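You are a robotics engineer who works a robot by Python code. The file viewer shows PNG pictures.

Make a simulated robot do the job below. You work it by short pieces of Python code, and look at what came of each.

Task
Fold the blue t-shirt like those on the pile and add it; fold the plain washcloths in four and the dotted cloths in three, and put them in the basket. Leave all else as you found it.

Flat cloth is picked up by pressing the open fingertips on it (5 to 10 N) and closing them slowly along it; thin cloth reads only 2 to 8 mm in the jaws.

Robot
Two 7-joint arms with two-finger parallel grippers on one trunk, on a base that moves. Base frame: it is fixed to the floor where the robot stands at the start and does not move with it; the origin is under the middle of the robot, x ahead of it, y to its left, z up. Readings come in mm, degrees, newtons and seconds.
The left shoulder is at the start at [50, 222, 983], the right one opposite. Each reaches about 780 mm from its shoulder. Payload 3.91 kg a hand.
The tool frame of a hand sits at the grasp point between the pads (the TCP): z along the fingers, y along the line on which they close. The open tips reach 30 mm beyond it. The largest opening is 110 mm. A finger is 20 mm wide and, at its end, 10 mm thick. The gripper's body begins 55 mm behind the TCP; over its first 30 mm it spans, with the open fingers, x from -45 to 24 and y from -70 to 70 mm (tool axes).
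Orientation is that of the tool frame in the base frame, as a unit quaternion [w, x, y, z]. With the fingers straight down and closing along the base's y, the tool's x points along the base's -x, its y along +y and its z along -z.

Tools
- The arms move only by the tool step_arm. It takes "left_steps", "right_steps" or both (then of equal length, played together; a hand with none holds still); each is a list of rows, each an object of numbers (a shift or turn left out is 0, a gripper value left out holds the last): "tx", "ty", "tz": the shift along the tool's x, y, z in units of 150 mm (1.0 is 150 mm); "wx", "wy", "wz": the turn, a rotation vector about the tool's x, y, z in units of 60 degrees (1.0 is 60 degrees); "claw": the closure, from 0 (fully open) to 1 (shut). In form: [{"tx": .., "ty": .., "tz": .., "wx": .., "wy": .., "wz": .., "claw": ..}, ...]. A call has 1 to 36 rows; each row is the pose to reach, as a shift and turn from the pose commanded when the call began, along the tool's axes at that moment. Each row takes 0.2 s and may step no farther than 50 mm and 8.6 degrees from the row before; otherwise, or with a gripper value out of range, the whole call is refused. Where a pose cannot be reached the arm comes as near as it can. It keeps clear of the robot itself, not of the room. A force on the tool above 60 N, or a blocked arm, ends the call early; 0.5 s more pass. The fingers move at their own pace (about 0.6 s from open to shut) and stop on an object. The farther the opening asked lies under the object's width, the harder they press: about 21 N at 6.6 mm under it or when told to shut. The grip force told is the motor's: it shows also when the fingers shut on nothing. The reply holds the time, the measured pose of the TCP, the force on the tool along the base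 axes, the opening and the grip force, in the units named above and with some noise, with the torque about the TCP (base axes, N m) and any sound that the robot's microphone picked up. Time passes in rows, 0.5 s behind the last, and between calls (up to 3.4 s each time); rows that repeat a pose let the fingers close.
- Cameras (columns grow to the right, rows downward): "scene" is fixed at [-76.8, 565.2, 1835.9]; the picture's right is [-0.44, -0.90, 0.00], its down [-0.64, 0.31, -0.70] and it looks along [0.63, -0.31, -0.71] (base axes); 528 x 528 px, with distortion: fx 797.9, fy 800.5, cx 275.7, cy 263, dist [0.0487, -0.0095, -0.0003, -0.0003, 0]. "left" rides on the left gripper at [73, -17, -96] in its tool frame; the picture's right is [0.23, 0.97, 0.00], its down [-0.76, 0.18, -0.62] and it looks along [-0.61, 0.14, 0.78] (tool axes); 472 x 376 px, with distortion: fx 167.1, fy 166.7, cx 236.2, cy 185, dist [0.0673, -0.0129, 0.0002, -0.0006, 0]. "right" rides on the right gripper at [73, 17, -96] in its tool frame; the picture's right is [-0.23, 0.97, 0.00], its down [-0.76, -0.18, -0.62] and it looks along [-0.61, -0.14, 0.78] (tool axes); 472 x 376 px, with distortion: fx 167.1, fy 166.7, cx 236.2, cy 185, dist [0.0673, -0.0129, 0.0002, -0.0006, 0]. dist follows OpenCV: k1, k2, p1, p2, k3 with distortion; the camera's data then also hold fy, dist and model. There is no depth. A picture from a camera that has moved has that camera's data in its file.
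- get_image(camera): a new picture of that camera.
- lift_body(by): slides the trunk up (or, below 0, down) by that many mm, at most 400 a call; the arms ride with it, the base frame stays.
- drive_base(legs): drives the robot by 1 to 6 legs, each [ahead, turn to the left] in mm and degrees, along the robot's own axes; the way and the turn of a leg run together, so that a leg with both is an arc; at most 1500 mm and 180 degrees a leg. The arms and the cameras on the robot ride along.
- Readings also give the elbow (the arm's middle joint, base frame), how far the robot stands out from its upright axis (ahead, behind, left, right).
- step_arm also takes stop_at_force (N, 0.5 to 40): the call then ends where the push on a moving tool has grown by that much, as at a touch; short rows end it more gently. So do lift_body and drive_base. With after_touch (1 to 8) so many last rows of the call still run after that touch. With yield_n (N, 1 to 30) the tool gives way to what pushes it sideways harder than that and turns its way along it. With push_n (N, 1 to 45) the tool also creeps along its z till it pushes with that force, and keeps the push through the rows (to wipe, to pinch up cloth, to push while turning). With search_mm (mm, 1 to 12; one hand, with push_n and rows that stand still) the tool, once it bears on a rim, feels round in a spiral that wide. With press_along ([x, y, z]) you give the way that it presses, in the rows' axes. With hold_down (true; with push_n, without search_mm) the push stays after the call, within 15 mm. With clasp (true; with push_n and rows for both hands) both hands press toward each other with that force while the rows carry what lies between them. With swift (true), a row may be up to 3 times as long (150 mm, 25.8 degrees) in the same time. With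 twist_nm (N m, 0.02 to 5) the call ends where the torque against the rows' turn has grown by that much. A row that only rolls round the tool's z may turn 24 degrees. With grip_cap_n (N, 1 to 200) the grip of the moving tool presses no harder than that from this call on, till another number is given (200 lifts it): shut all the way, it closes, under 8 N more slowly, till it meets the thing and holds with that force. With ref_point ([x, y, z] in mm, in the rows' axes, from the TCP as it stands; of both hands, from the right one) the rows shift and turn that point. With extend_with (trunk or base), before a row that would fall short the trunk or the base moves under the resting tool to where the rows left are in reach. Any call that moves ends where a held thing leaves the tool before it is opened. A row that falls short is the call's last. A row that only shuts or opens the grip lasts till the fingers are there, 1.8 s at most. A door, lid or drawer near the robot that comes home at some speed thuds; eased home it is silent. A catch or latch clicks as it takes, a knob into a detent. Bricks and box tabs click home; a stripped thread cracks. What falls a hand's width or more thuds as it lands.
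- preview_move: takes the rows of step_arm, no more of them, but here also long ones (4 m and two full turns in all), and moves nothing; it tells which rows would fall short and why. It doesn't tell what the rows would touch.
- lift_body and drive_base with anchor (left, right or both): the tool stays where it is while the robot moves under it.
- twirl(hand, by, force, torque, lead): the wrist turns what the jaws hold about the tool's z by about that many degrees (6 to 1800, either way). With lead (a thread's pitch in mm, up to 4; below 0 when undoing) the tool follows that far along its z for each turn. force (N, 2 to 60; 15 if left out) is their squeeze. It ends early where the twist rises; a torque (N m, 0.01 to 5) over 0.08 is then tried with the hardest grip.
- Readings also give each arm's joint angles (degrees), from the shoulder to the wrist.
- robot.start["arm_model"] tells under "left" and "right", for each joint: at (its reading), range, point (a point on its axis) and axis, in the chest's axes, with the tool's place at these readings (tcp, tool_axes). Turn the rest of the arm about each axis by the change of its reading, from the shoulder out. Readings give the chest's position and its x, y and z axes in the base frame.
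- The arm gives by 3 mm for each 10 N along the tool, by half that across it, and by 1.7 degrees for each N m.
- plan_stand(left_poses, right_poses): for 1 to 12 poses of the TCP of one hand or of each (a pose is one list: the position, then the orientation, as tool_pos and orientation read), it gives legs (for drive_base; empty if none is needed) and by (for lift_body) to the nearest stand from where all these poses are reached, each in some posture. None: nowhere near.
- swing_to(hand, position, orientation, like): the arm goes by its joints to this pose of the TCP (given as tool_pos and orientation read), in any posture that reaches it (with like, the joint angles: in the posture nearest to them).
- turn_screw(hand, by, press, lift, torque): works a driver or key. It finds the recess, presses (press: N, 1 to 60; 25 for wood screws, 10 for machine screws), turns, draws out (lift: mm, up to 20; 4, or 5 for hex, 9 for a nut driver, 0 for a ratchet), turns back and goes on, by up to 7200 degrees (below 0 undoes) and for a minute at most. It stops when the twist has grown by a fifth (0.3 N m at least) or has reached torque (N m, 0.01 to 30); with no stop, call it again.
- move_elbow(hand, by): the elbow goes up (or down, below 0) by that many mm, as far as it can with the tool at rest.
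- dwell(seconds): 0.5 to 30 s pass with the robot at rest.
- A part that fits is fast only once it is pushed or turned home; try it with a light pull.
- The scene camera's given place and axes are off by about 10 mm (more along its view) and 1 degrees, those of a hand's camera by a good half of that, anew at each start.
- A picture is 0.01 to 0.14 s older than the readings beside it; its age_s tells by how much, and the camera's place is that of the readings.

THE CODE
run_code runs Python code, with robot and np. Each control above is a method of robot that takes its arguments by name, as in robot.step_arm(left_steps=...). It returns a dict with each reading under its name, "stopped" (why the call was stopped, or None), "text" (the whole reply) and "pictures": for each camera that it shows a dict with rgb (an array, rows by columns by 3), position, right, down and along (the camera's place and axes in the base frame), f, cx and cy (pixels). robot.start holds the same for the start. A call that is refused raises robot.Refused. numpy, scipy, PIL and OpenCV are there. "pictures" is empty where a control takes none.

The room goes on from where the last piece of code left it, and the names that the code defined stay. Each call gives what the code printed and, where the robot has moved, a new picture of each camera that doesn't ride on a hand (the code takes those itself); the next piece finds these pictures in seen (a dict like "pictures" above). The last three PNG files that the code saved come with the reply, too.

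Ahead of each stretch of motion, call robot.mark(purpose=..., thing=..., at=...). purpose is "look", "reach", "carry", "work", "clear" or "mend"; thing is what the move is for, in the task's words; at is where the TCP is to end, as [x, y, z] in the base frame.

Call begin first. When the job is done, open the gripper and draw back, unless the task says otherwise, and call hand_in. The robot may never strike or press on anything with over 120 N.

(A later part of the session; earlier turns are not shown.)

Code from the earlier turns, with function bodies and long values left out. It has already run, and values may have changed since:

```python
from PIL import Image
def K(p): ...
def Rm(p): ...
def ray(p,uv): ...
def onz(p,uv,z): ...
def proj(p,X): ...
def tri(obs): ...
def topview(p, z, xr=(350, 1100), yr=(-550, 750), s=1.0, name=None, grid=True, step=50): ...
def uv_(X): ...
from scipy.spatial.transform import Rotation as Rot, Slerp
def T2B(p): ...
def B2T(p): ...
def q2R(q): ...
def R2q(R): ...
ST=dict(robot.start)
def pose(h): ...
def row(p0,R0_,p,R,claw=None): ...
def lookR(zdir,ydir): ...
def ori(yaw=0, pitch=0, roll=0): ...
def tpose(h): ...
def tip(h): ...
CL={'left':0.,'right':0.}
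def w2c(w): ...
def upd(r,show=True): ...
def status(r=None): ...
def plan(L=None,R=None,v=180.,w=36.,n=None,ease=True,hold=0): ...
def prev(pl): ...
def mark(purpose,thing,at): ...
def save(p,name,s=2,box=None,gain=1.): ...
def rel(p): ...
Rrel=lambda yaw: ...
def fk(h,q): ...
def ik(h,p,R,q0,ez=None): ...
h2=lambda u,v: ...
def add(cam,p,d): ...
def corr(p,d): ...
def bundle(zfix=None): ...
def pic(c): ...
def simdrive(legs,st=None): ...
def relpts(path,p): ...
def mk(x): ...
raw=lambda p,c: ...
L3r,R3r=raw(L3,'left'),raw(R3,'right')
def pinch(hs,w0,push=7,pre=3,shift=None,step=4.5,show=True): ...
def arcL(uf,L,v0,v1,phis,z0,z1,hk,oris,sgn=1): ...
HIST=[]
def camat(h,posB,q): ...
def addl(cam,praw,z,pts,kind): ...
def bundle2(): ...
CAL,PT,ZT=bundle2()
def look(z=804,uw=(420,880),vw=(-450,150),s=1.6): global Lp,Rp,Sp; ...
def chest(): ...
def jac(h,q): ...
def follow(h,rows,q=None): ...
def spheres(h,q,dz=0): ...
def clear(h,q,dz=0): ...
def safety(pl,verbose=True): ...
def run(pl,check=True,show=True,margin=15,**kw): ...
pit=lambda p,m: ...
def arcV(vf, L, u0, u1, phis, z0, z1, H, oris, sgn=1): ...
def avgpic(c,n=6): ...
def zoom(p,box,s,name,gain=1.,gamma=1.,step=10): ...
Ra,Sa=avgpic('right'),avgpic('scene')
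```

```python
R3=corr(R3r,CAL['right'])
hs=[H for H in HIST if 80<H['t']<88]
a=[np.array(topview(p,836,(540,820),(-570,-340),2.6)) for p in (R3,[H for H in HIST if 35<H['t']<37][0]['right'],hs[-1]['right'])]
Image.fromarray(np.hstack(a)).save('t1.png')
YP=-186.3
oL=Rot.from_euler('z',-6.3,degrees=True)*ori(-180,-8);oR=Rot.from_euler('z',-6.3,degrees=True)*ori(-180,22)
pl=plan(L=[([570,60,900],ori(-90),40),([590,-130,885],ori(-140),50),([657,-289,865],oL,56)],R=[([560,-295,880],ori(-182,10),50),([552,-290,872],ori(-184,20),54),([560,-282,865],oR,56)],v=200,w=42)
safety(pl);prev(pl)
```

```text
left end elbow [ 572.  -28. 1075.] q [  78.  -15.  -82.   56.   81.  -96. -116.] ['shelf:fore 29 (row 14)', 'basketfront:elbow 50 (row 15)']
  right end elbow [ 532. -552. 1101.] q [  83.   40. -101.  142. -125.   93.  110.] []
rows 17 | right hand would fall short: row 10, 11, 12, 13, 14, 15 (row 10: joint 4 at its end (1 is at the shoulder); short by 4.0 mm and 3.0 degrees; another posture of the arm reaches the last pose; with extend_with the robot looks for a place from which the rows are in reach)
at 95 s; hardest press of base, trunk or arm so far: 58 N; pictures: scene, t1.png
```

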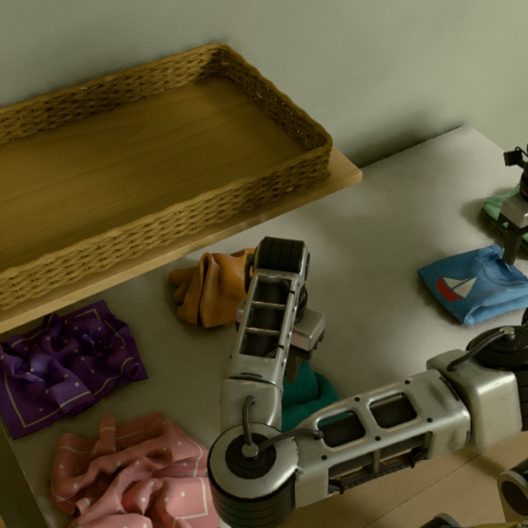

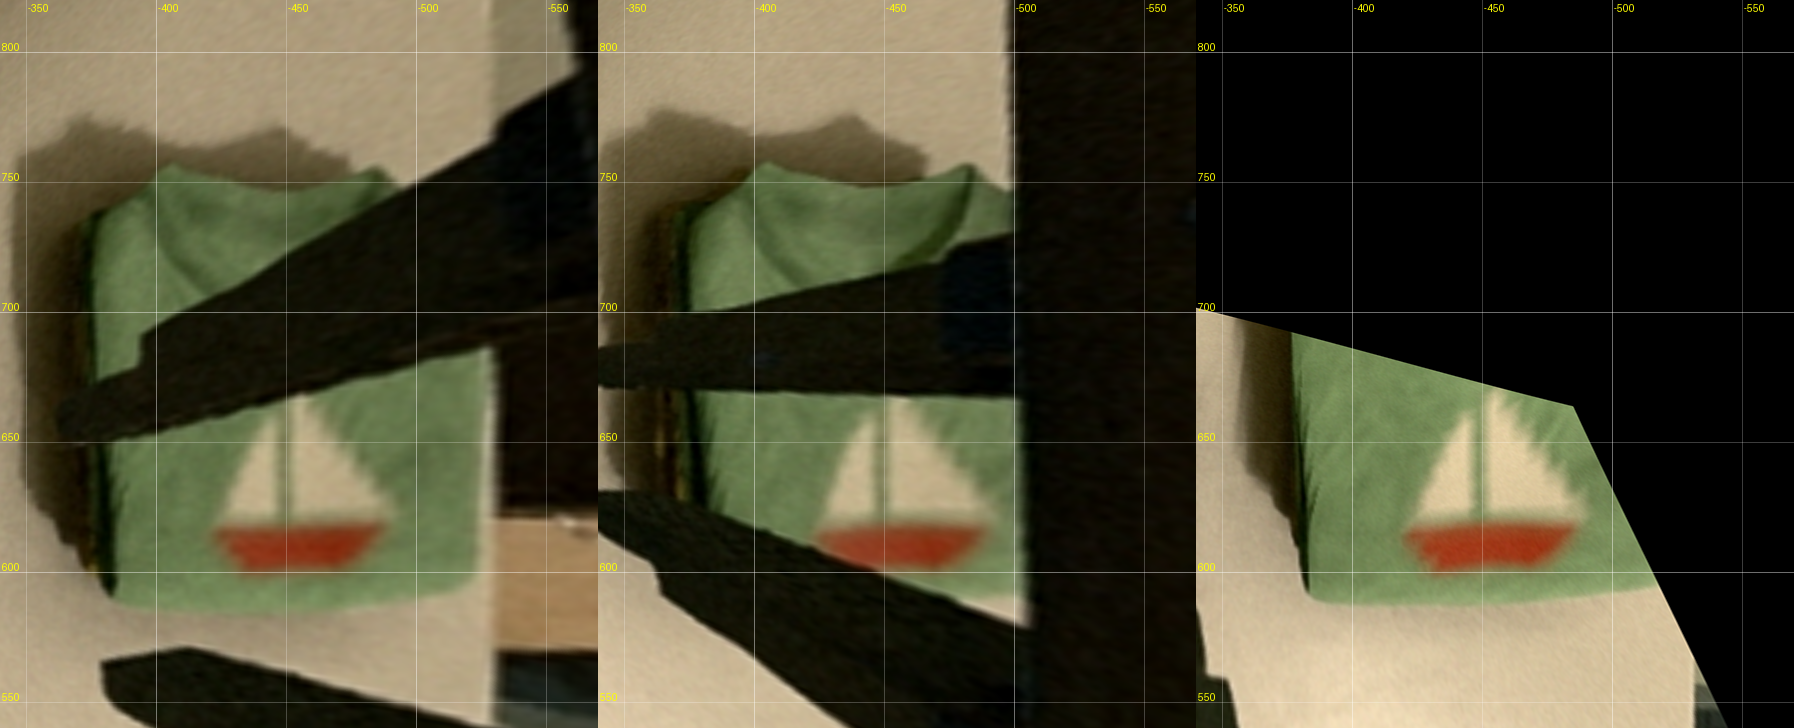

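```python
oR=Rot.from_euler('z',-6.3,degrees=True)*ori(-180,20)
mark('reach','blue t-shirt',[657,-292,885])
run(plan(L=[([570,60,900],ori(-90),40),([590,-130,885],ori(-140),46),([657,-292,853],oL,50)],R=[([570,-294,868],ori(-182,8),48),([560,-286,852],ori(-185,18),50),([560,-284,850],oR,50)],v=200,w=42))
look(822,(480,780),(-420,-120),3)
```

```text
left end elbow [ 569.  -32. 1070.] q [  77.  -16.  -83.   55.   80.  -95. -116.] ['shelf:fore 31 (row 14)', 'basketfront:elbow 53 (row 14)']
  right end elbow [ 526. -559. 1096.] q [  82.   42. -103.  142. -127.   90.  109.] []
left tip [ 656.6 -291.8  853. ] z [-0.13  0.02 -0.99] y [-0.11 -0.99 -0.  ] F [0.2, 2.3, 2.6] w 49.0 g 0.0 elb [ 570.  -32. 1074.] q [77.5, -15.8, -84.2, 54.8, 81.7, -94.1, -116.0]
right tip [ 559.8 -284.   849.9] z [ 0.34 -0.04 -0.94] y [-0.11 -0.99 -0.  ] F [-1.1, 1.1, -0.6] w 49.7 g 0.0 elb [ 526. -558. 1097.] q [82.3, 41.7, -103.5, 142.1, -127.1, 89.8, 109.5]
t 99.5 base [ 245. -153.] -0.3 chest [ 245. -152. 1133.]
{"left joints allow a turn about the tool's z of": [50.0, -290.0], "right joints allow a turn about the tool's z of": [90.0, -310.0], 'hardest press of base, trunk or arm so far': '58 N'}
at 99 s; hardest press of base, trunk or arm so far: 58 N; pictures: scene, hands.png, tops.png
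```

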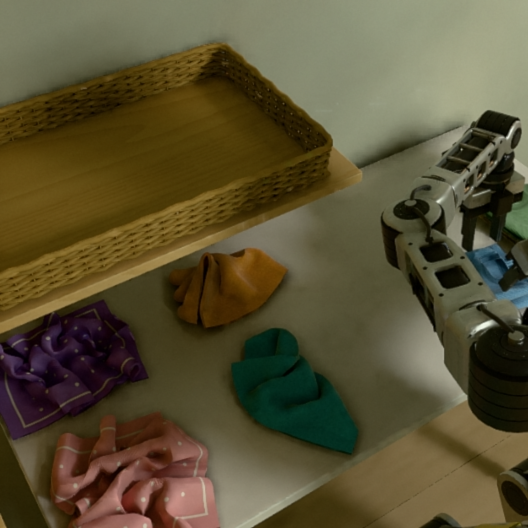

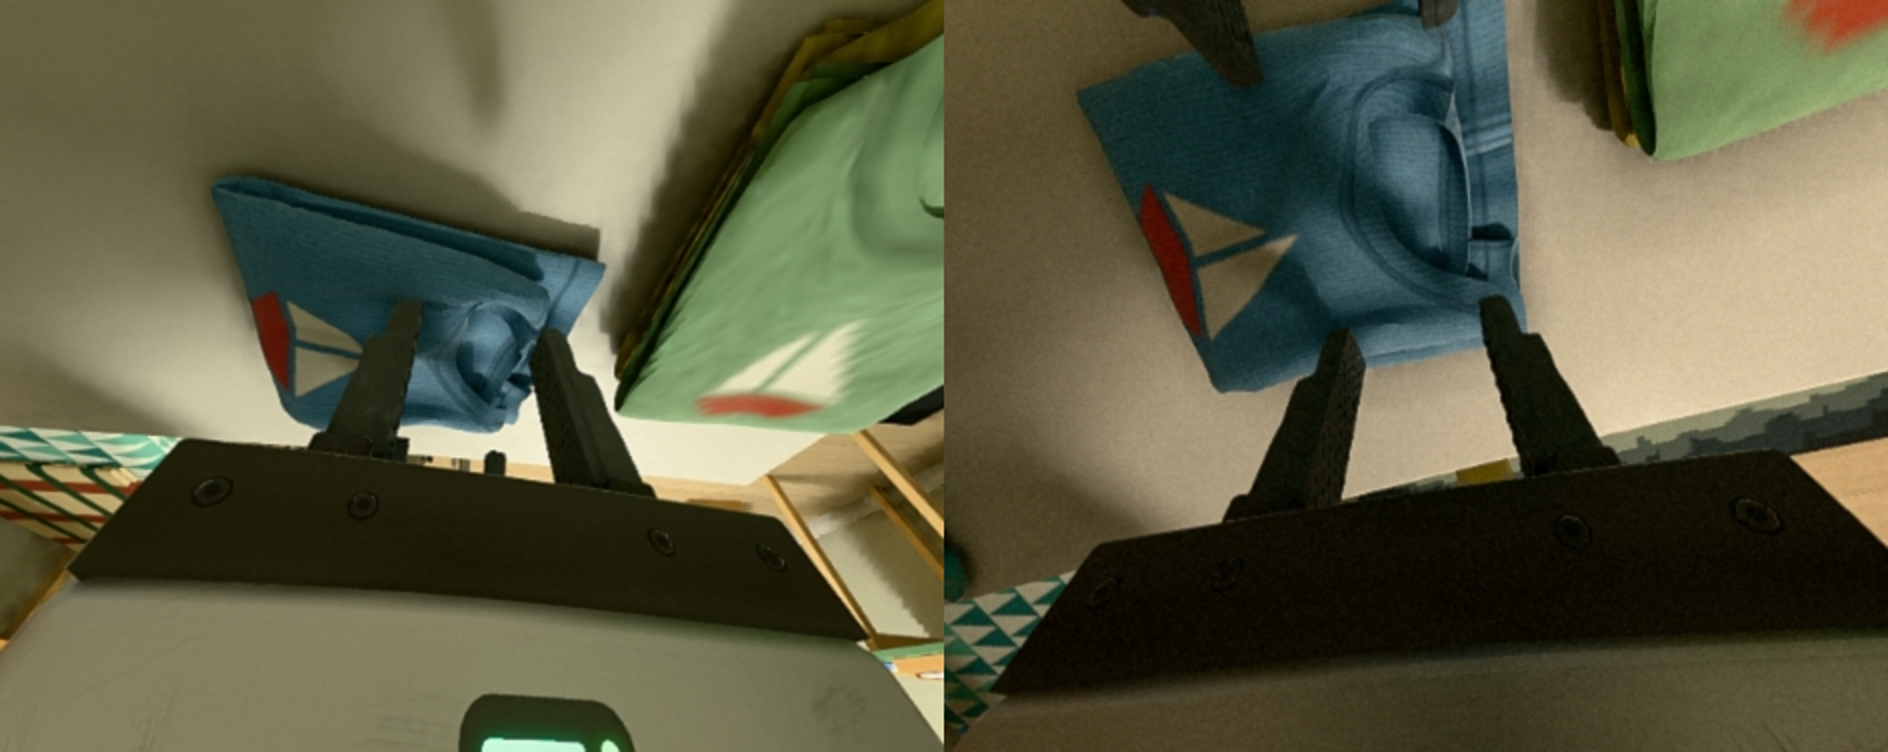

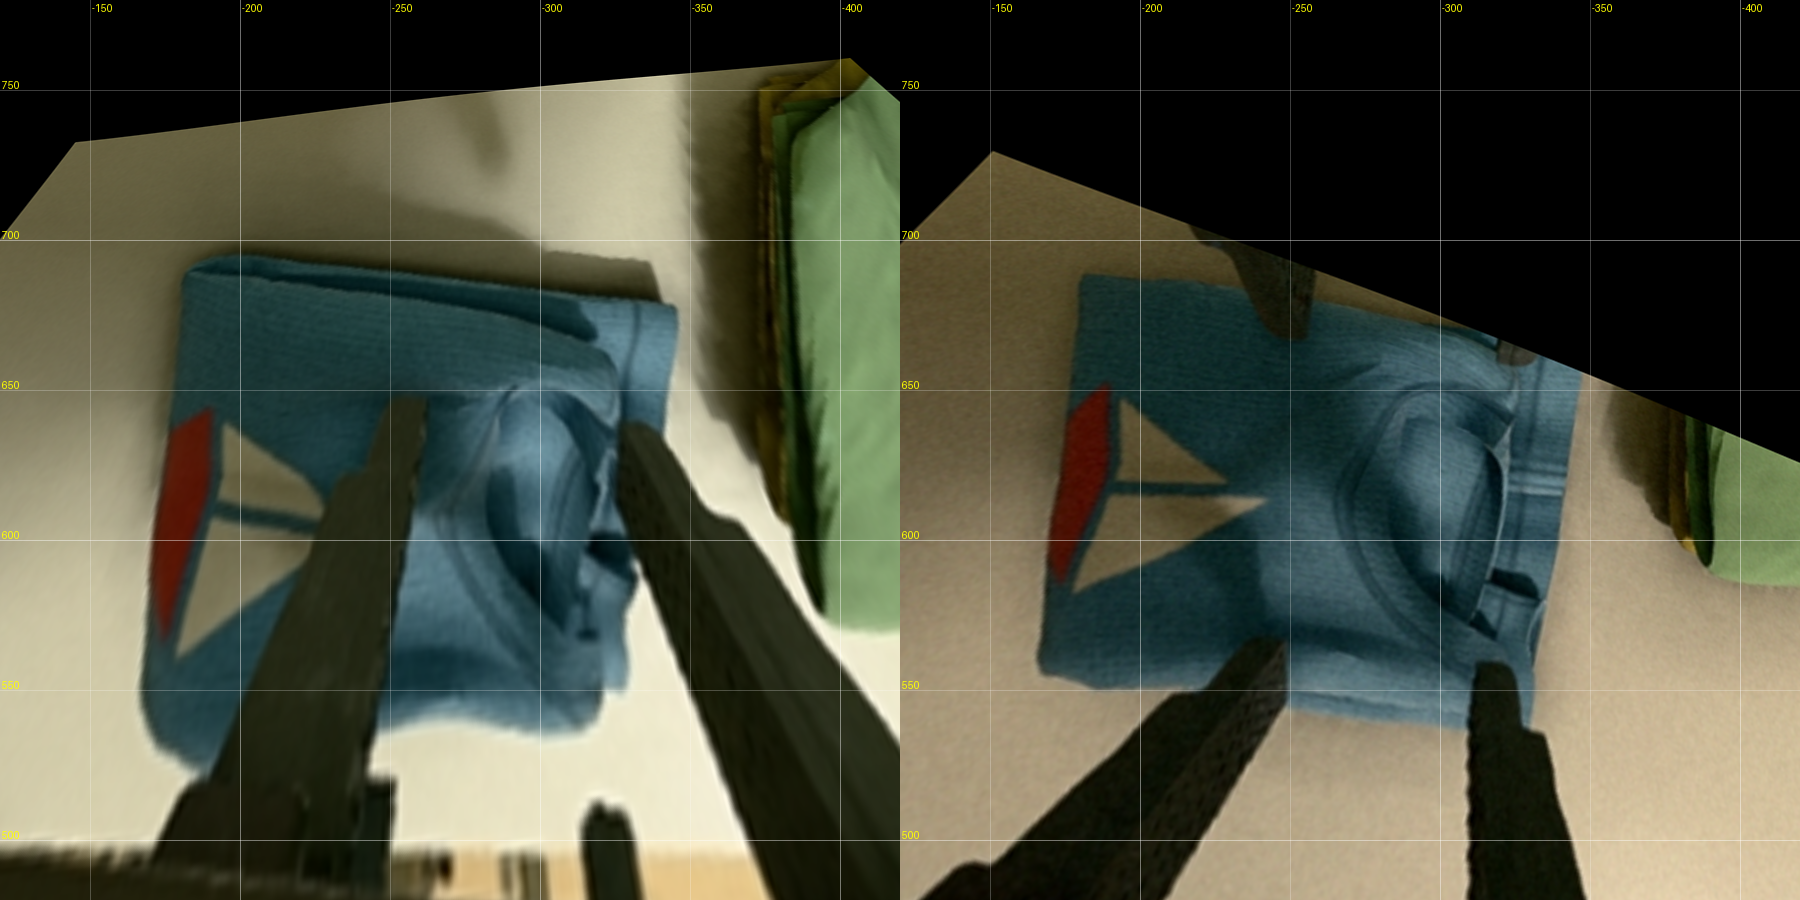

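```python
mark('reach','blue t-shirt',[659,-289,838])
run(plan(L=[([659,-289.5,830],oL,50),([659,-289.5,809],oL,50)],R=[([559,-283,830],oR,50),([559,-283,810],oR,50)],v=60))
r=pinch(['left','right'],50,push=13,pre=3,step=5)
look(822,(480,780),(-420,-120),3)
```

```text
left end elbow [ 564.  -35. 1053.] q [  73.  -16.  -87.   51.   80.  -90. -119.] ['shelf:elbow 41 (row 1)', 'basketfront:elbow 67 (row 1)']
  right end elbow [ 525. -555. 1074.] q [  77.   41. -108.  139. -136.   87.  110.] []
left tip [ 659.  -289.7  810.2] z [-0.13  0.02 -0.99] y [-0.11 -0.99 -0.  ] F [0.4, 2.6, 5.2] w 49.1 g 0.1 elb [ 563.  -35. 1053.] q [73.1, -16.5, -86.5, 51.1, 78.9, -90.2, -118.6]
right tip [ 558.7 -283.4  811.2] z [ 0.34 -0.04 -0.94] y [-0.11 -0.99 -0.  ] F [0.6, 1.2, 4.5] w 49.6 g 0.1 elb [ 524. -556. 1073.] q [76.8, 40.9, -107.8, 138.8, -135.7, 87.3, 109.9]
t 100.8 base [ 245. -153.] -0.3 chest [ 245. -152. 1133.]
{"left joints allow a turn about the tool's z of": [50.0, -290.0], "right joints allow a turn about the tool's z of": [100.0, -310.0], 'hardest press of base, trunk or arm so far': '58 N'}
left tip [ 658.5 -288.6  807.3] z [-0.14  0.02 -0.99] y [-0.11 -0.99 -0.  ] F [0.3, 4.4, 13.2] w 7.2 g 10.0 elb [ 562.  -36. 1051.] q [72.7, -16.7, -86.4, 50.5, 78.7, -90.1, -119.1]
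right tip [ 560.9 -281.9  809.4] z [ 0.35 -0.04 -0.94] y [-0.1  -0.99  0.  ] F [-2.2, 1.7, 12.9] w 8.1 g 16.0 elb [ 524. -556. 1070.] q [76.2, 40.8, -107.7, 138.3, -136.6, 87.1, 109.1]
t 108.8 base [ 245. -153.] -0.3 chest [ 243. -152. 1133.]
{"left joints allow a turn about the tool's z of": [50.0, -290.0], "right joints allow a turn about the tool's z of": [100.0, -310.0], 'hardest press of base, trunk or arm so far': '58 N'}
at 109 s; hardest press of base, trunk or arm so far: 58 N; pictures: scene, hands.png, tops.png
```

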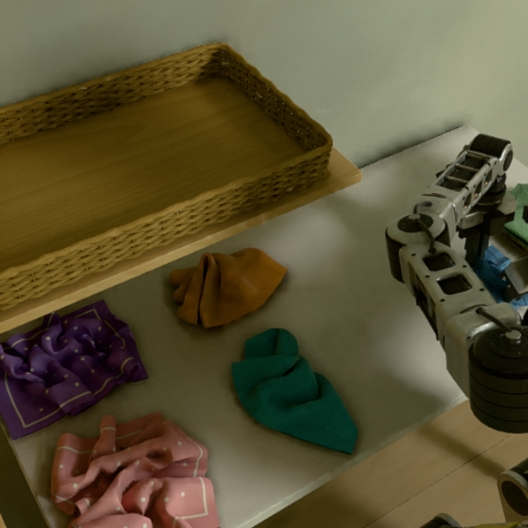

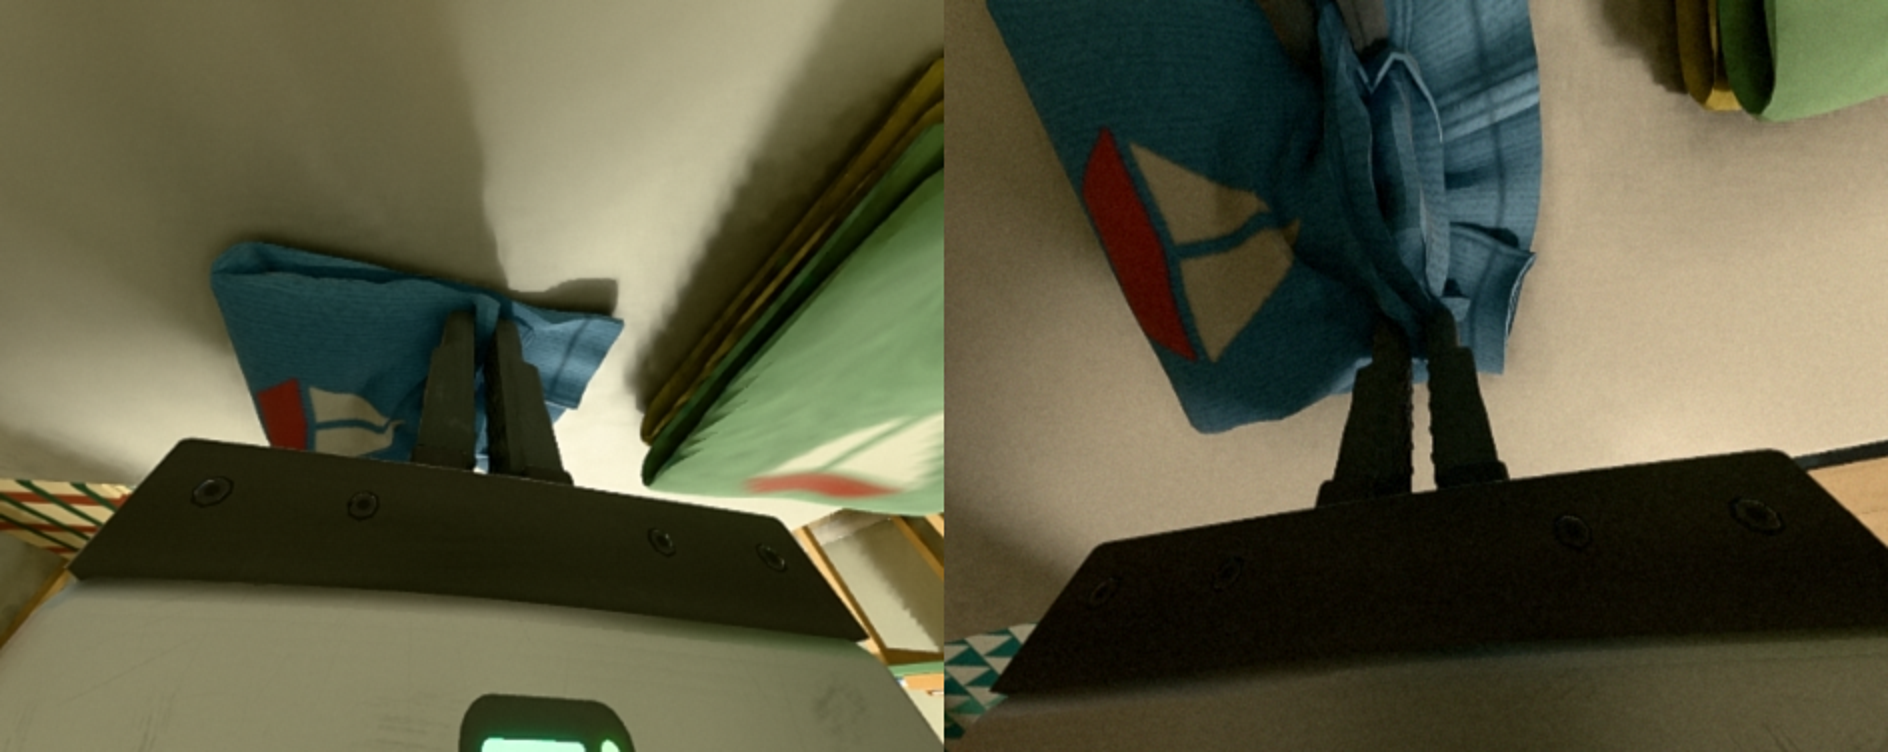

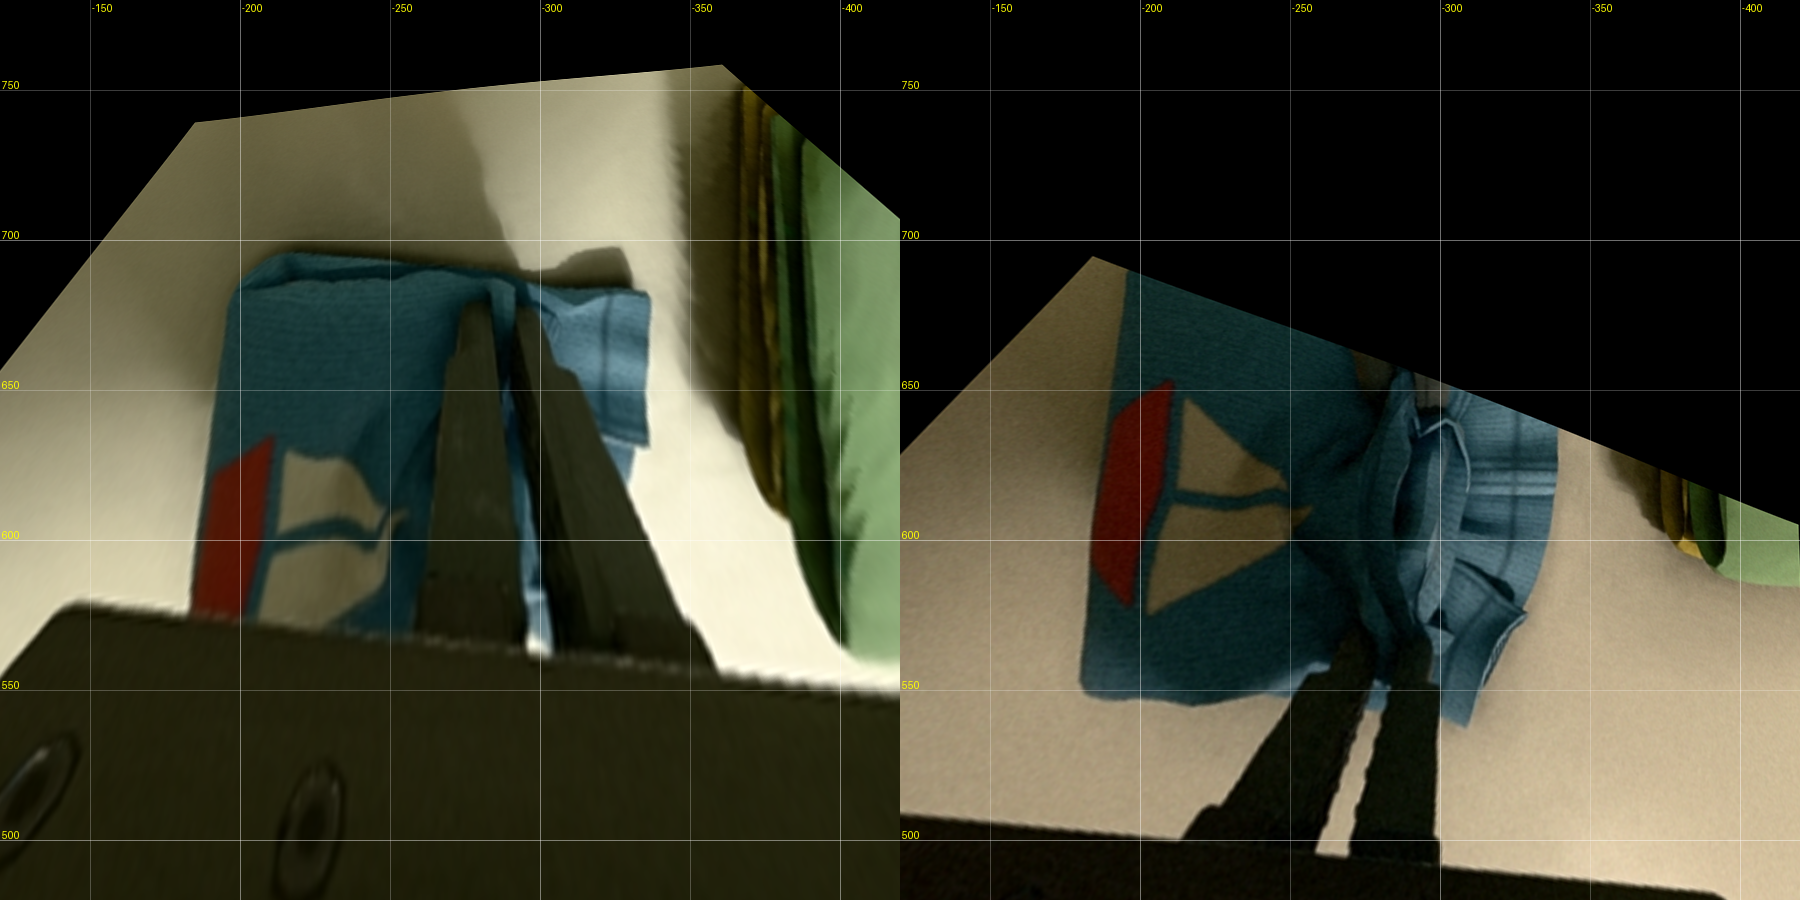

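```python
mark('carry','blue t-shirt',[688,-400,872])
tl,tr=tip('left'),tip('right')
run(plan(L=[(tl+[1,3,28],)],R=[(tr+[0,3,28],)],v=70))
look(0);save(Lp,'a.png',4,(80,80,360,260),1.3)
```

```text
left end elbow [ 567.  -29. 1064.] q [  75.  -15.  -85.   54.   80.  -93. -118.] ['shelf:elbow 46 (row 4)']
  right end elbow [ 526. -554. 1085.] q [  80.   41. -104.  141. -131.   90.  109.] []
left tip [ 659.7 -286.3  830.3] z [-0.14  0.02 -0.99] y [-0.11 -0.99 -0.  ] F [0.4, 3.0, 0.9] w 4.3 g 20.9 elb [ 568.  -29. 1060.] q [74.7, -15.4, -84.5, 53.4, 79.6, -92.7, -117.7]
right tip [ 561.8 -280.3  831.7] z [ 0.34 -0.04 -0.94] y [-0.1  -0.99  0.  ] F [-0.1, 0.8, -1.5] w 7.4 g 14.9 elb [ 527. -554. 1081.] q [78.7, 40.5, -104.3, 140.0, -131.2, 89.7, 108.9]
t 110.1 base [ 245. -153.] -0.3 chest [ 245. -152. 1132.]
{"left joints allow a turn about the tool's z of": [50.0, -290.0], "right joints allow a turn about the tool's z of": [90.0, -310.0], 'hardest press of base, trunk or arm so far': '58 N'}
at 110 s; hardest press of base, trunk or arm so far: 58 N; pictures: scene, hands.png, a.png
```

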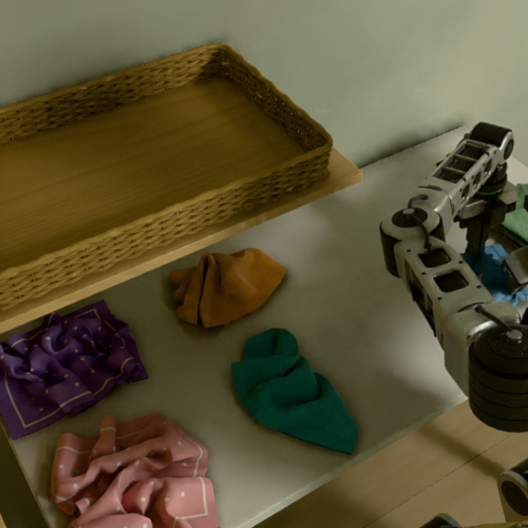

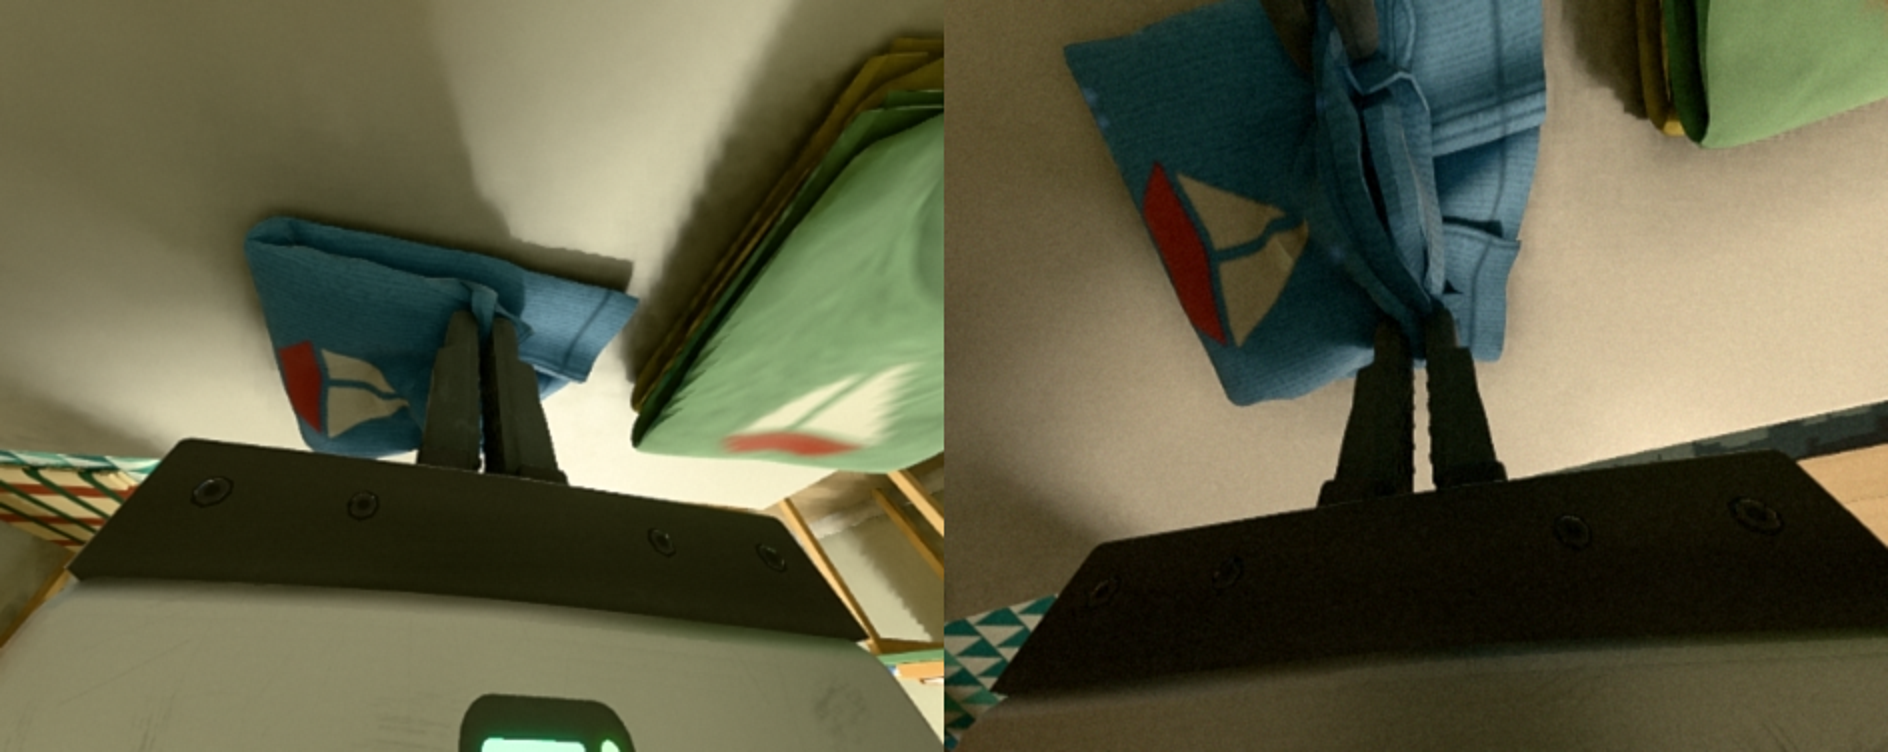

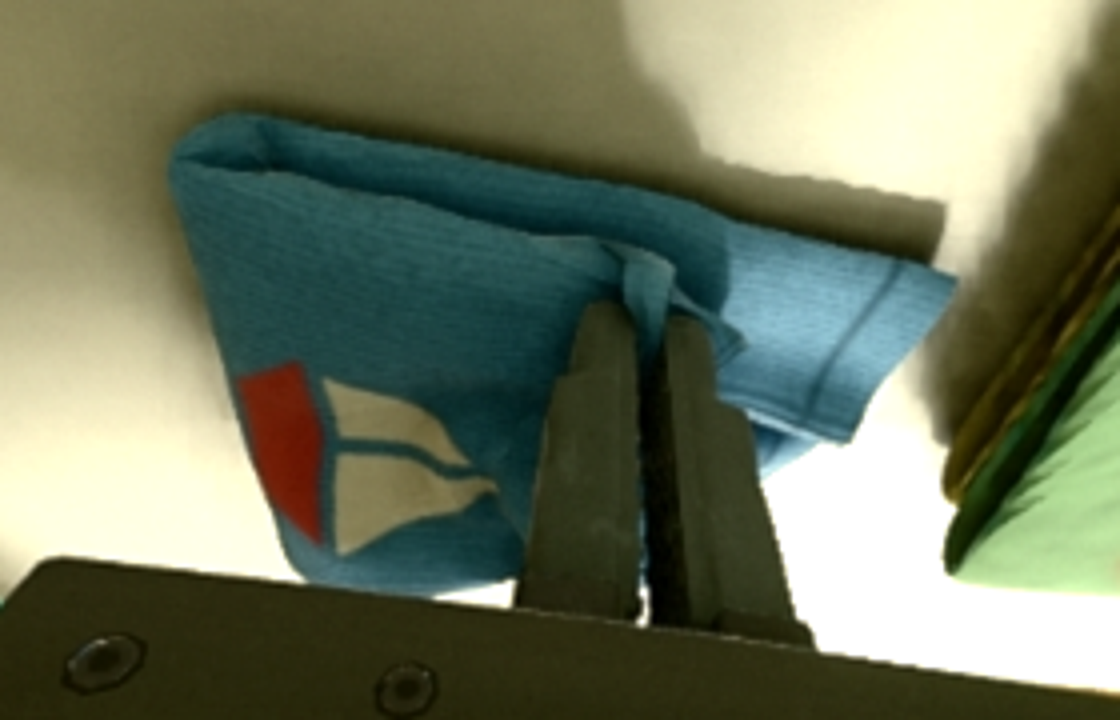

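```python
mark('mend','blue t-shirt',[660,-315,841])
a_=np.array([-.11,-.994,0])
pL=np.array([662,-292,810.]);pR=np.array([557,-285,811.])
run(plan(L=[(pL+[0,0,10],oL),(pL,oL)],R=[(pR+[0,0,10],oR),(pR,oR)],v=60),show=False)
run(plan(L=[(pL+a_*25,oL,56)],R=[(pR+a_*24,oR,56)],n=6,ease=False))
mark('clear','blue t-shirt',[670,-200,890])
oL2=Rot.from_euler('z',-6.3,degrees=True)*ori(-180,-8,-15);oR2=Rot.from_euler('z',-6.3,degrees=True)*ori(-180,20,-15)
run(plan(L=[(pL+a_*25+[0,0,22],oL,56),([666,-270,862],None,48),([672,-200,856],oL2,40)],R=[(pR+a_*24+[0,0,22],oR,56),([562,-260,862],None,48),([570,-188,856],oR2,40)],v=140))
look(820,(480,780),(-400,-100),3)
```

```text
left end elbow [ 561.  -39. 1052.] q [  73.  -17.  -86.   49.   78.  -90. -120.] ['shelf:elbow 50 (row 1)']
  right end elbow [ 521. -558. 1070.] q [  76.   41. -107.  139. -136.   88.  110.] []
  left end elbow [ 555.  -60. 1064.] q [  75.  -22.  -90.   44.   83.  -87. -120.] ['shelf:elbow 59 (row 1)']
  right end elbow [ 500. -583. 1076.] q [  76.   48. -108.  142. -138.   86.  106.] []
left tip [ 660.5 -314.1  809.2] z [-0.14  0.02 -0.99] y [-0.11 -0.99 -0.  ] F [2.4, 4.1, 2.6] w 56.2 g 0.2 elb [ 549.  -68. 1056.] q [73.0, -23.6, -85.4, 40.3, 77.8, -89.8, -122.3]
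right tip [ 553.4 -308.7  810.3] z [ 0.33 -0.04 -0.94] y [-0.11 -0.99 -0.  ] F [-0.9, 0.9, 0.7] w 55.5 g 0.3 elb [ 501. -582. 1078.] q [77.0, 47.6, -109.1, 141.6, -137.3, 85.0, 106.9]
t 113.1 base [ 245. -153.] -0.3 chest [ 245. -152. 1132.]
{"left joints allow a turn about the tool's z of": [0.0, 0.0], "right joints allow a turn about the tool's z of": [110.0, -300.0], 'hardest press of base, trunk or arm so far': '58 N'}
  left end elbow [ 581.  111. 1057.] q [  75.   12.  -81.   81.   88.  -84. -120.] ['shelf:fore 7 (row 7)', 'basketfront:fore 38 (row 6)']
  right end elbow [ 589. -399. 1092.] q [  83.    8. -100.  119. -113.  106.  114.] []
Traceback (most recent call last):
  File "code58", line 9, in <module>
    run(plan(L=[(pL+a_*25+[0,0,22],oL,56),([666,-270,862],None,48),([672,-200,856],oL2,40)],R=[(pR+a_*24+[0,0,22],oR,56),([562,-260,862],None,48),([570,-188,856],oR2,40)],v=140))
    ~~~^^^^^^^^^^^^^^^^^^^^^^^^^^^^^^^^^^^^^^^^^^^^^^^^^^^^^^^^^^^^^^^^^^^^^^^^^^^^^^^^^^^^^^^^^^^^^^^^^^^^^^^^^^^^^^^^^^^^^^^^^^^^^^^^^^^^^^^^^^^^^^^^^^^^^^^^^^^^^^^^^^^^^^^^^^^
  File "code29", line 48, in run
    if w<margin: raise Exception('too near %.0f'%w)
                 ^^^^^^^^^^^^^^^^^^^^^^^^^^^^^^^^^^
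Exception: too near 7
at 113 s; hardest press of base, trunk or arm so far: 58 N; pictures: scene
```

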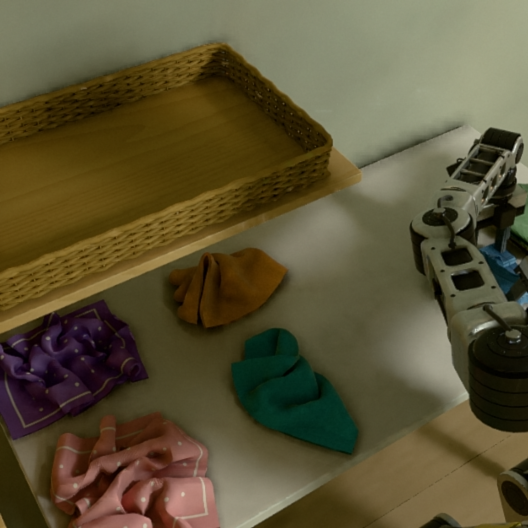

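```python
run(plan(L=[(pL+a_*25+[0,0,22],oL,56),([660,-268,856],None,48)],R=[(pR+a_*24+[0,0,22],oR,56),([562,-260,858],None,48)],v=120))
upd(robot.move_elbow(hand='left',by=-70))
look(820,(480,780),(-400,-100),3)
```

```text
left end elbow [ 580.   -5. 1083.] q [  80.  -10.  -87.   61.   86.  -92. -115.] ['shelf:elbow 28 (row 5)', 'basketfront:elbow 47 (row 5)']
  right end elbow [ 544. -533. 1094.] q [  82.   36. -101.  140. -124.   93.  112.] []
Traceback (most recent call last):
  File "code59", line 2, in <module>
    run(plan(L=[(pL+a_*25+[0,0,22],oL,56),([660,-268,856],None,48)],R=[(pR+a_*24+[0,0,22],oR,56),([562,-260,858],None,48)],v=120))
    ~~~^^^^^^^^^^^^^^^^^^^^^^^^^^^^^^^^^^^^^^^^^^^^^^^^^^^^^^^^^^^^^^^^^^^^^^^^^^^^^^^^^^^^^^^^^^^^^^^^^^^^^^^^^^^^^^^^^^^^^^^^^^^
  File "code29", line 49, in run
    return _run(pl,check,show,**kw)
  File "code9", line 64, in run
    if 'short' in r['text']: raise Exception(r['text'])
                             ^^^^^^^^^^^^^^^^^^^^^^^^^^
Exception: left hand would fall short: row 1 (row 1: joint 2 at its end (1 is at the shoulder); short by 10.0 mm and 0.0 degrees; another posture of the arm reaches the last pose; with extend_with the robot looks for a place from which the rows are in reach)
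at 113 s; hardest press of base, trunk or arm so far: 58 N; pictures: scene
```

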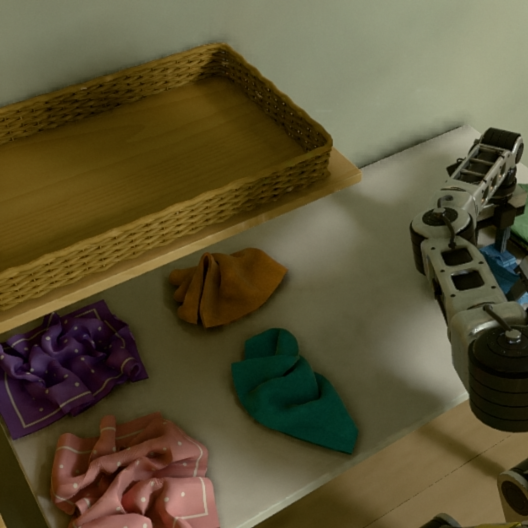

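```python
pl=plan(L=[([660,-309,832],oL,54),([660,-268,856],None,48)],R=[([554,-306,833],oR,54),([562,-260,858],None,48)],v=120)
r=robot.preview_move(**pl);print(r['text'])
run(pl,check=False)
upd(robot.move_elbow(hand='left',by=-70))
look(820,(480,780),(-400,-100),3)
```

```text
every row is in reach
  left end elbow [ 577.   -6. 1068.] q [  77.  -11.  -82.   61.   81.  -96. -115.] ['shelf:elbow 35 (row 5)', 'basketfront:elbow 56 (row 5)']
  right end elbow [ 544. -533. 1094.] q [  82.   36. -101.  140. -124.   93.  112.] []
left tip [ 658.6 -270.1  855.5] z [-0.14  0.01 -0.99] y [-0.11 -0.99  0.  ] F [-0.6, 1.1, 0.0] w 49.2 g 0.0 elb [ 577.   -6. 1070.] q [76.8, -10.8, -83.0, 61.0, 81.4, -95.0, -114.9]
right tip [ 562.6 -259.7  857.7] z [ 0.34 -0.04 -0.94] y [-0.11 -0.99 -0.  ] F [-2.0, 0.9, -1.6] w 48.6 g 0.0 elb [ 544. -533. 1091.] q [81.3, 35.8, -100.0, 139.7, -124.7, 93.0, 111.3]
t 114.7 base [ 245. -153.] -0.3 chest [ 245. -152. 1133.]
{"left joints allow a turn about the tool's z of": [50.0, -290.0], "right joints allow a turn about the tool's z of": [80.0, -320.0], 'hardest press of base, trunk or arm so far': '58 N'}
left tip [ 659.6 -270.1  855.2] z [-0.14  0.01 -0.99] y [-0.11 -0.99  0.  ] F [1.4, 2.7, 2.1] w 49.2 g 0.0 elb [ 543.  -35. 1002.] q [59.8, -17.2, -55.6, 60.5, 48.5, -111.6, -123.1]
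right tip [ 562.5 -259.8  857.4] z [ 0.34 -0.03 -0.94] y [-0.11 -0.99 -0.  ] F [-2.0, 1.0, -1.9] w 48.6 g 0.0 elb [ 544. -534. 1091.] q [81.3, 35.9, -100.0, 139.7, -124.8, 93.0, 111.3]
t 115.8 base [ 245. -153.] -0.3 chest [ 245. -152. 1133.]
{'hardest press of base, trunk or arm so far': '58 N'}
at 116 s; hardest press of base, trunk or arm so far: 58 N; pictures: scene, hands.png, tops.png
```

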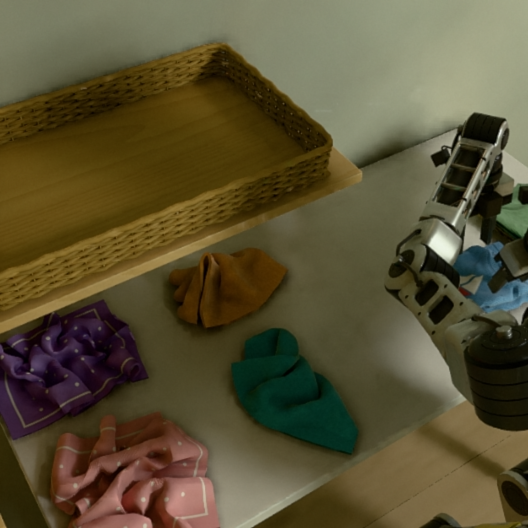

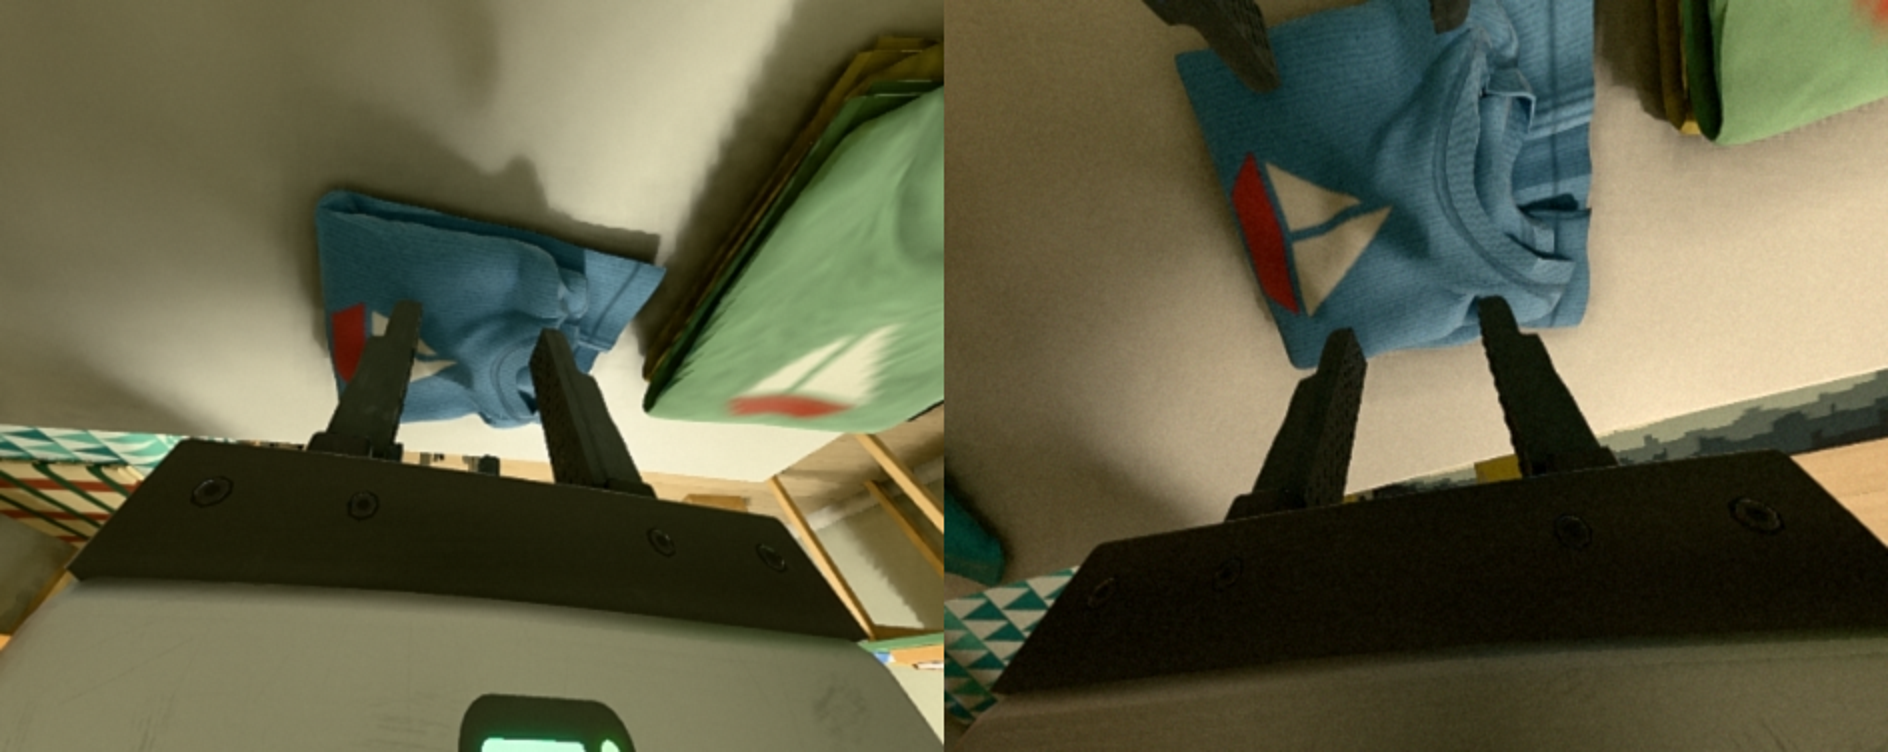

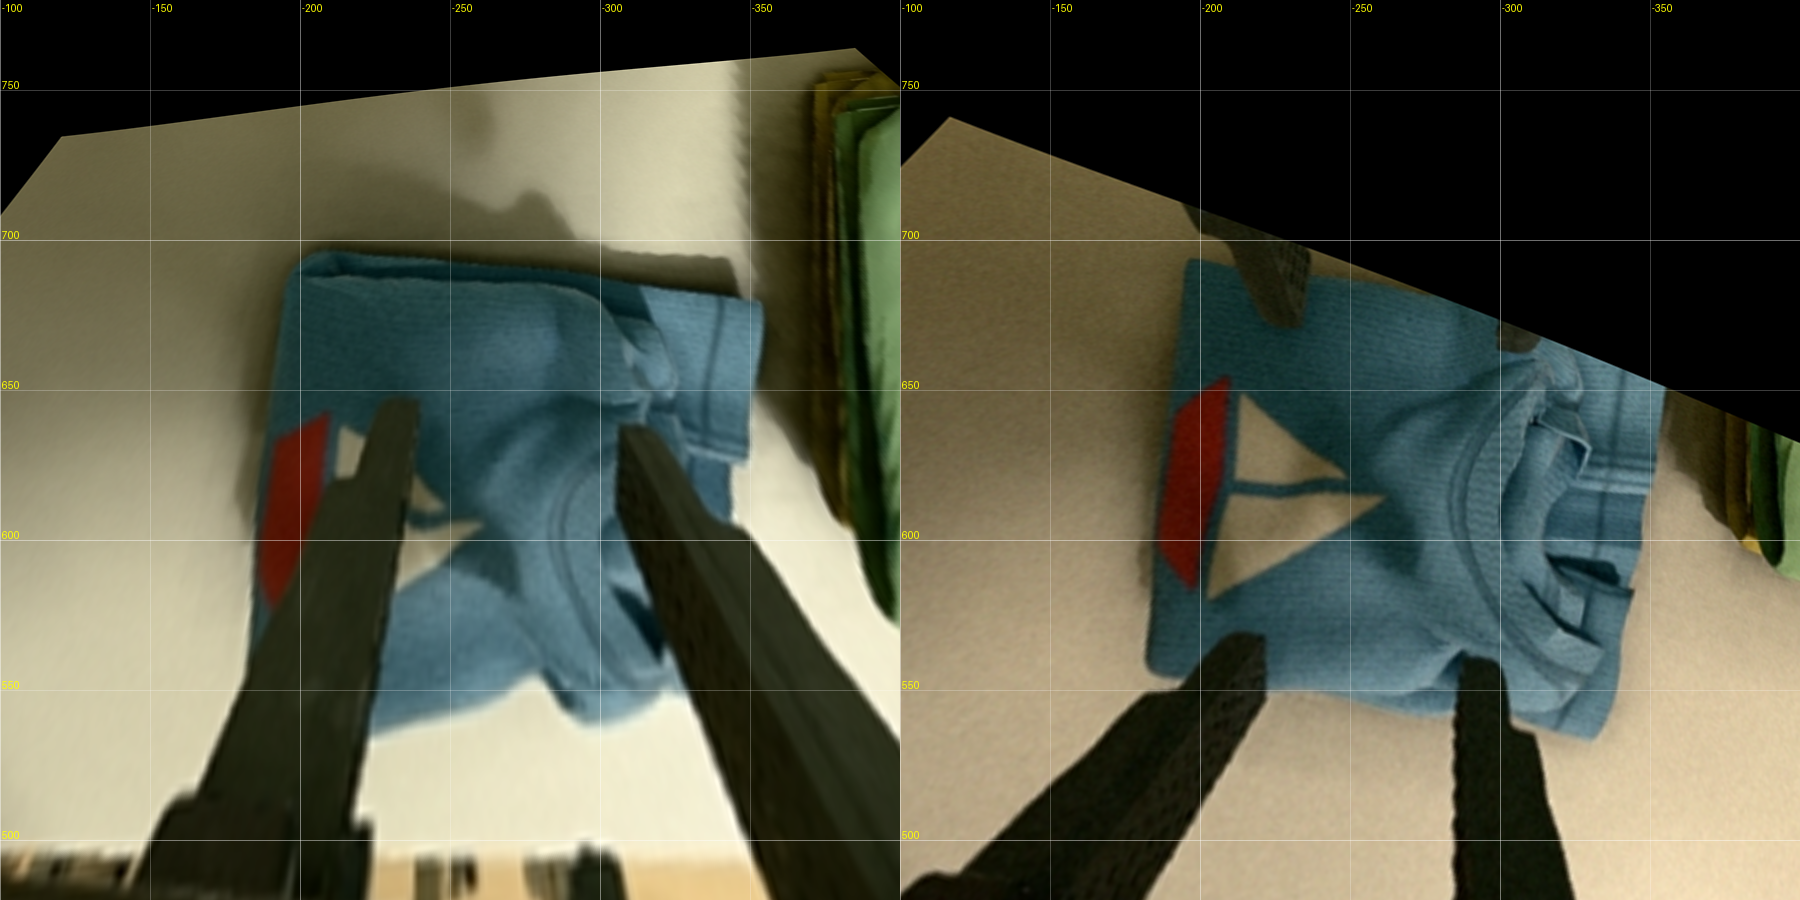

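```python
mark('mend','blue t-shirt',[666,-280,839])
pL=np.array([671,-232,811.]);pR=np.array([566,-220,812.])
run(plan(L=[(pL+[0,0,32],oL,4),(pL,oL,4)],R=[(pR+[0,0,34],oR,4),(pR,oR,4)],v=90),show=False)
def spread(hs,w1,push=8,sg=None,pre=2,n=10):
    pl={}
    for h in hs:
        w0=ST[h+'_grip_width']; s=sg[h]
        pl[h+'_steps']=[dict(tx=0,claw=CL[h])]*pre+[dict(ty=s*(w-w0)/2/150,claw=float(w2c(w))) for w in np.linspace(w0,w1,n+1)[1:]]
    r=robot.step_arm(**pl,push_n=push)
    for h in hs: CL[h]=w2c(w1)
    return upd(r)
r=spread(['left','right'],100,sg=dict(left=1,right=1))
look(820,(480,780),(-400,-100),3)
```

```text
left end elbow [539.  -2. 977.] q [  55.  -10.  -57.   64.   47. -108. -127.] []
  right end elbow [ 560. -489. 1061.] q [  76.   26. -104.  131. -131.   92.  115.] []
left tip [ 664.5 -279.5  808.2] z [-0.14  0.01 -0.99] y [-0.11 -0.99  0.  ] F [0.5, 5.8, 7.4] w 99.7 g 0.1 elb [ 548.  -36. 1014.] q [63.0, -17.0, -68.5, 51.7, 58.4, -99.4, -123.4]
right tip [ 563.3 -266.3  807.9] z [ 0.35 -0.04 -0.94] y [-0.11 -0.99 -0.  ] F [-0.3, 2.3, 7.2] w 100.0 g 0.1 elb [ 536. -537. 1070.] q [76.7, 36.6, -108.0, 136.3, -135.7, 87.8, 111.8]
t 120.5 base [ 245. -153.] -0.3 chest [ 244. -152. 1134.]
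{"left joints allow a turn about the tool's z of": [50.0, -120.0], "right joints allow a turn about the tool's z of": [100.0, -320.0], 'hardest press of base, trunk or arm so far': '58 N'}
at 121 s; hardest press of base, trunk or arm so far: 58 N; pictures: scene, hands.png, tops.png
```

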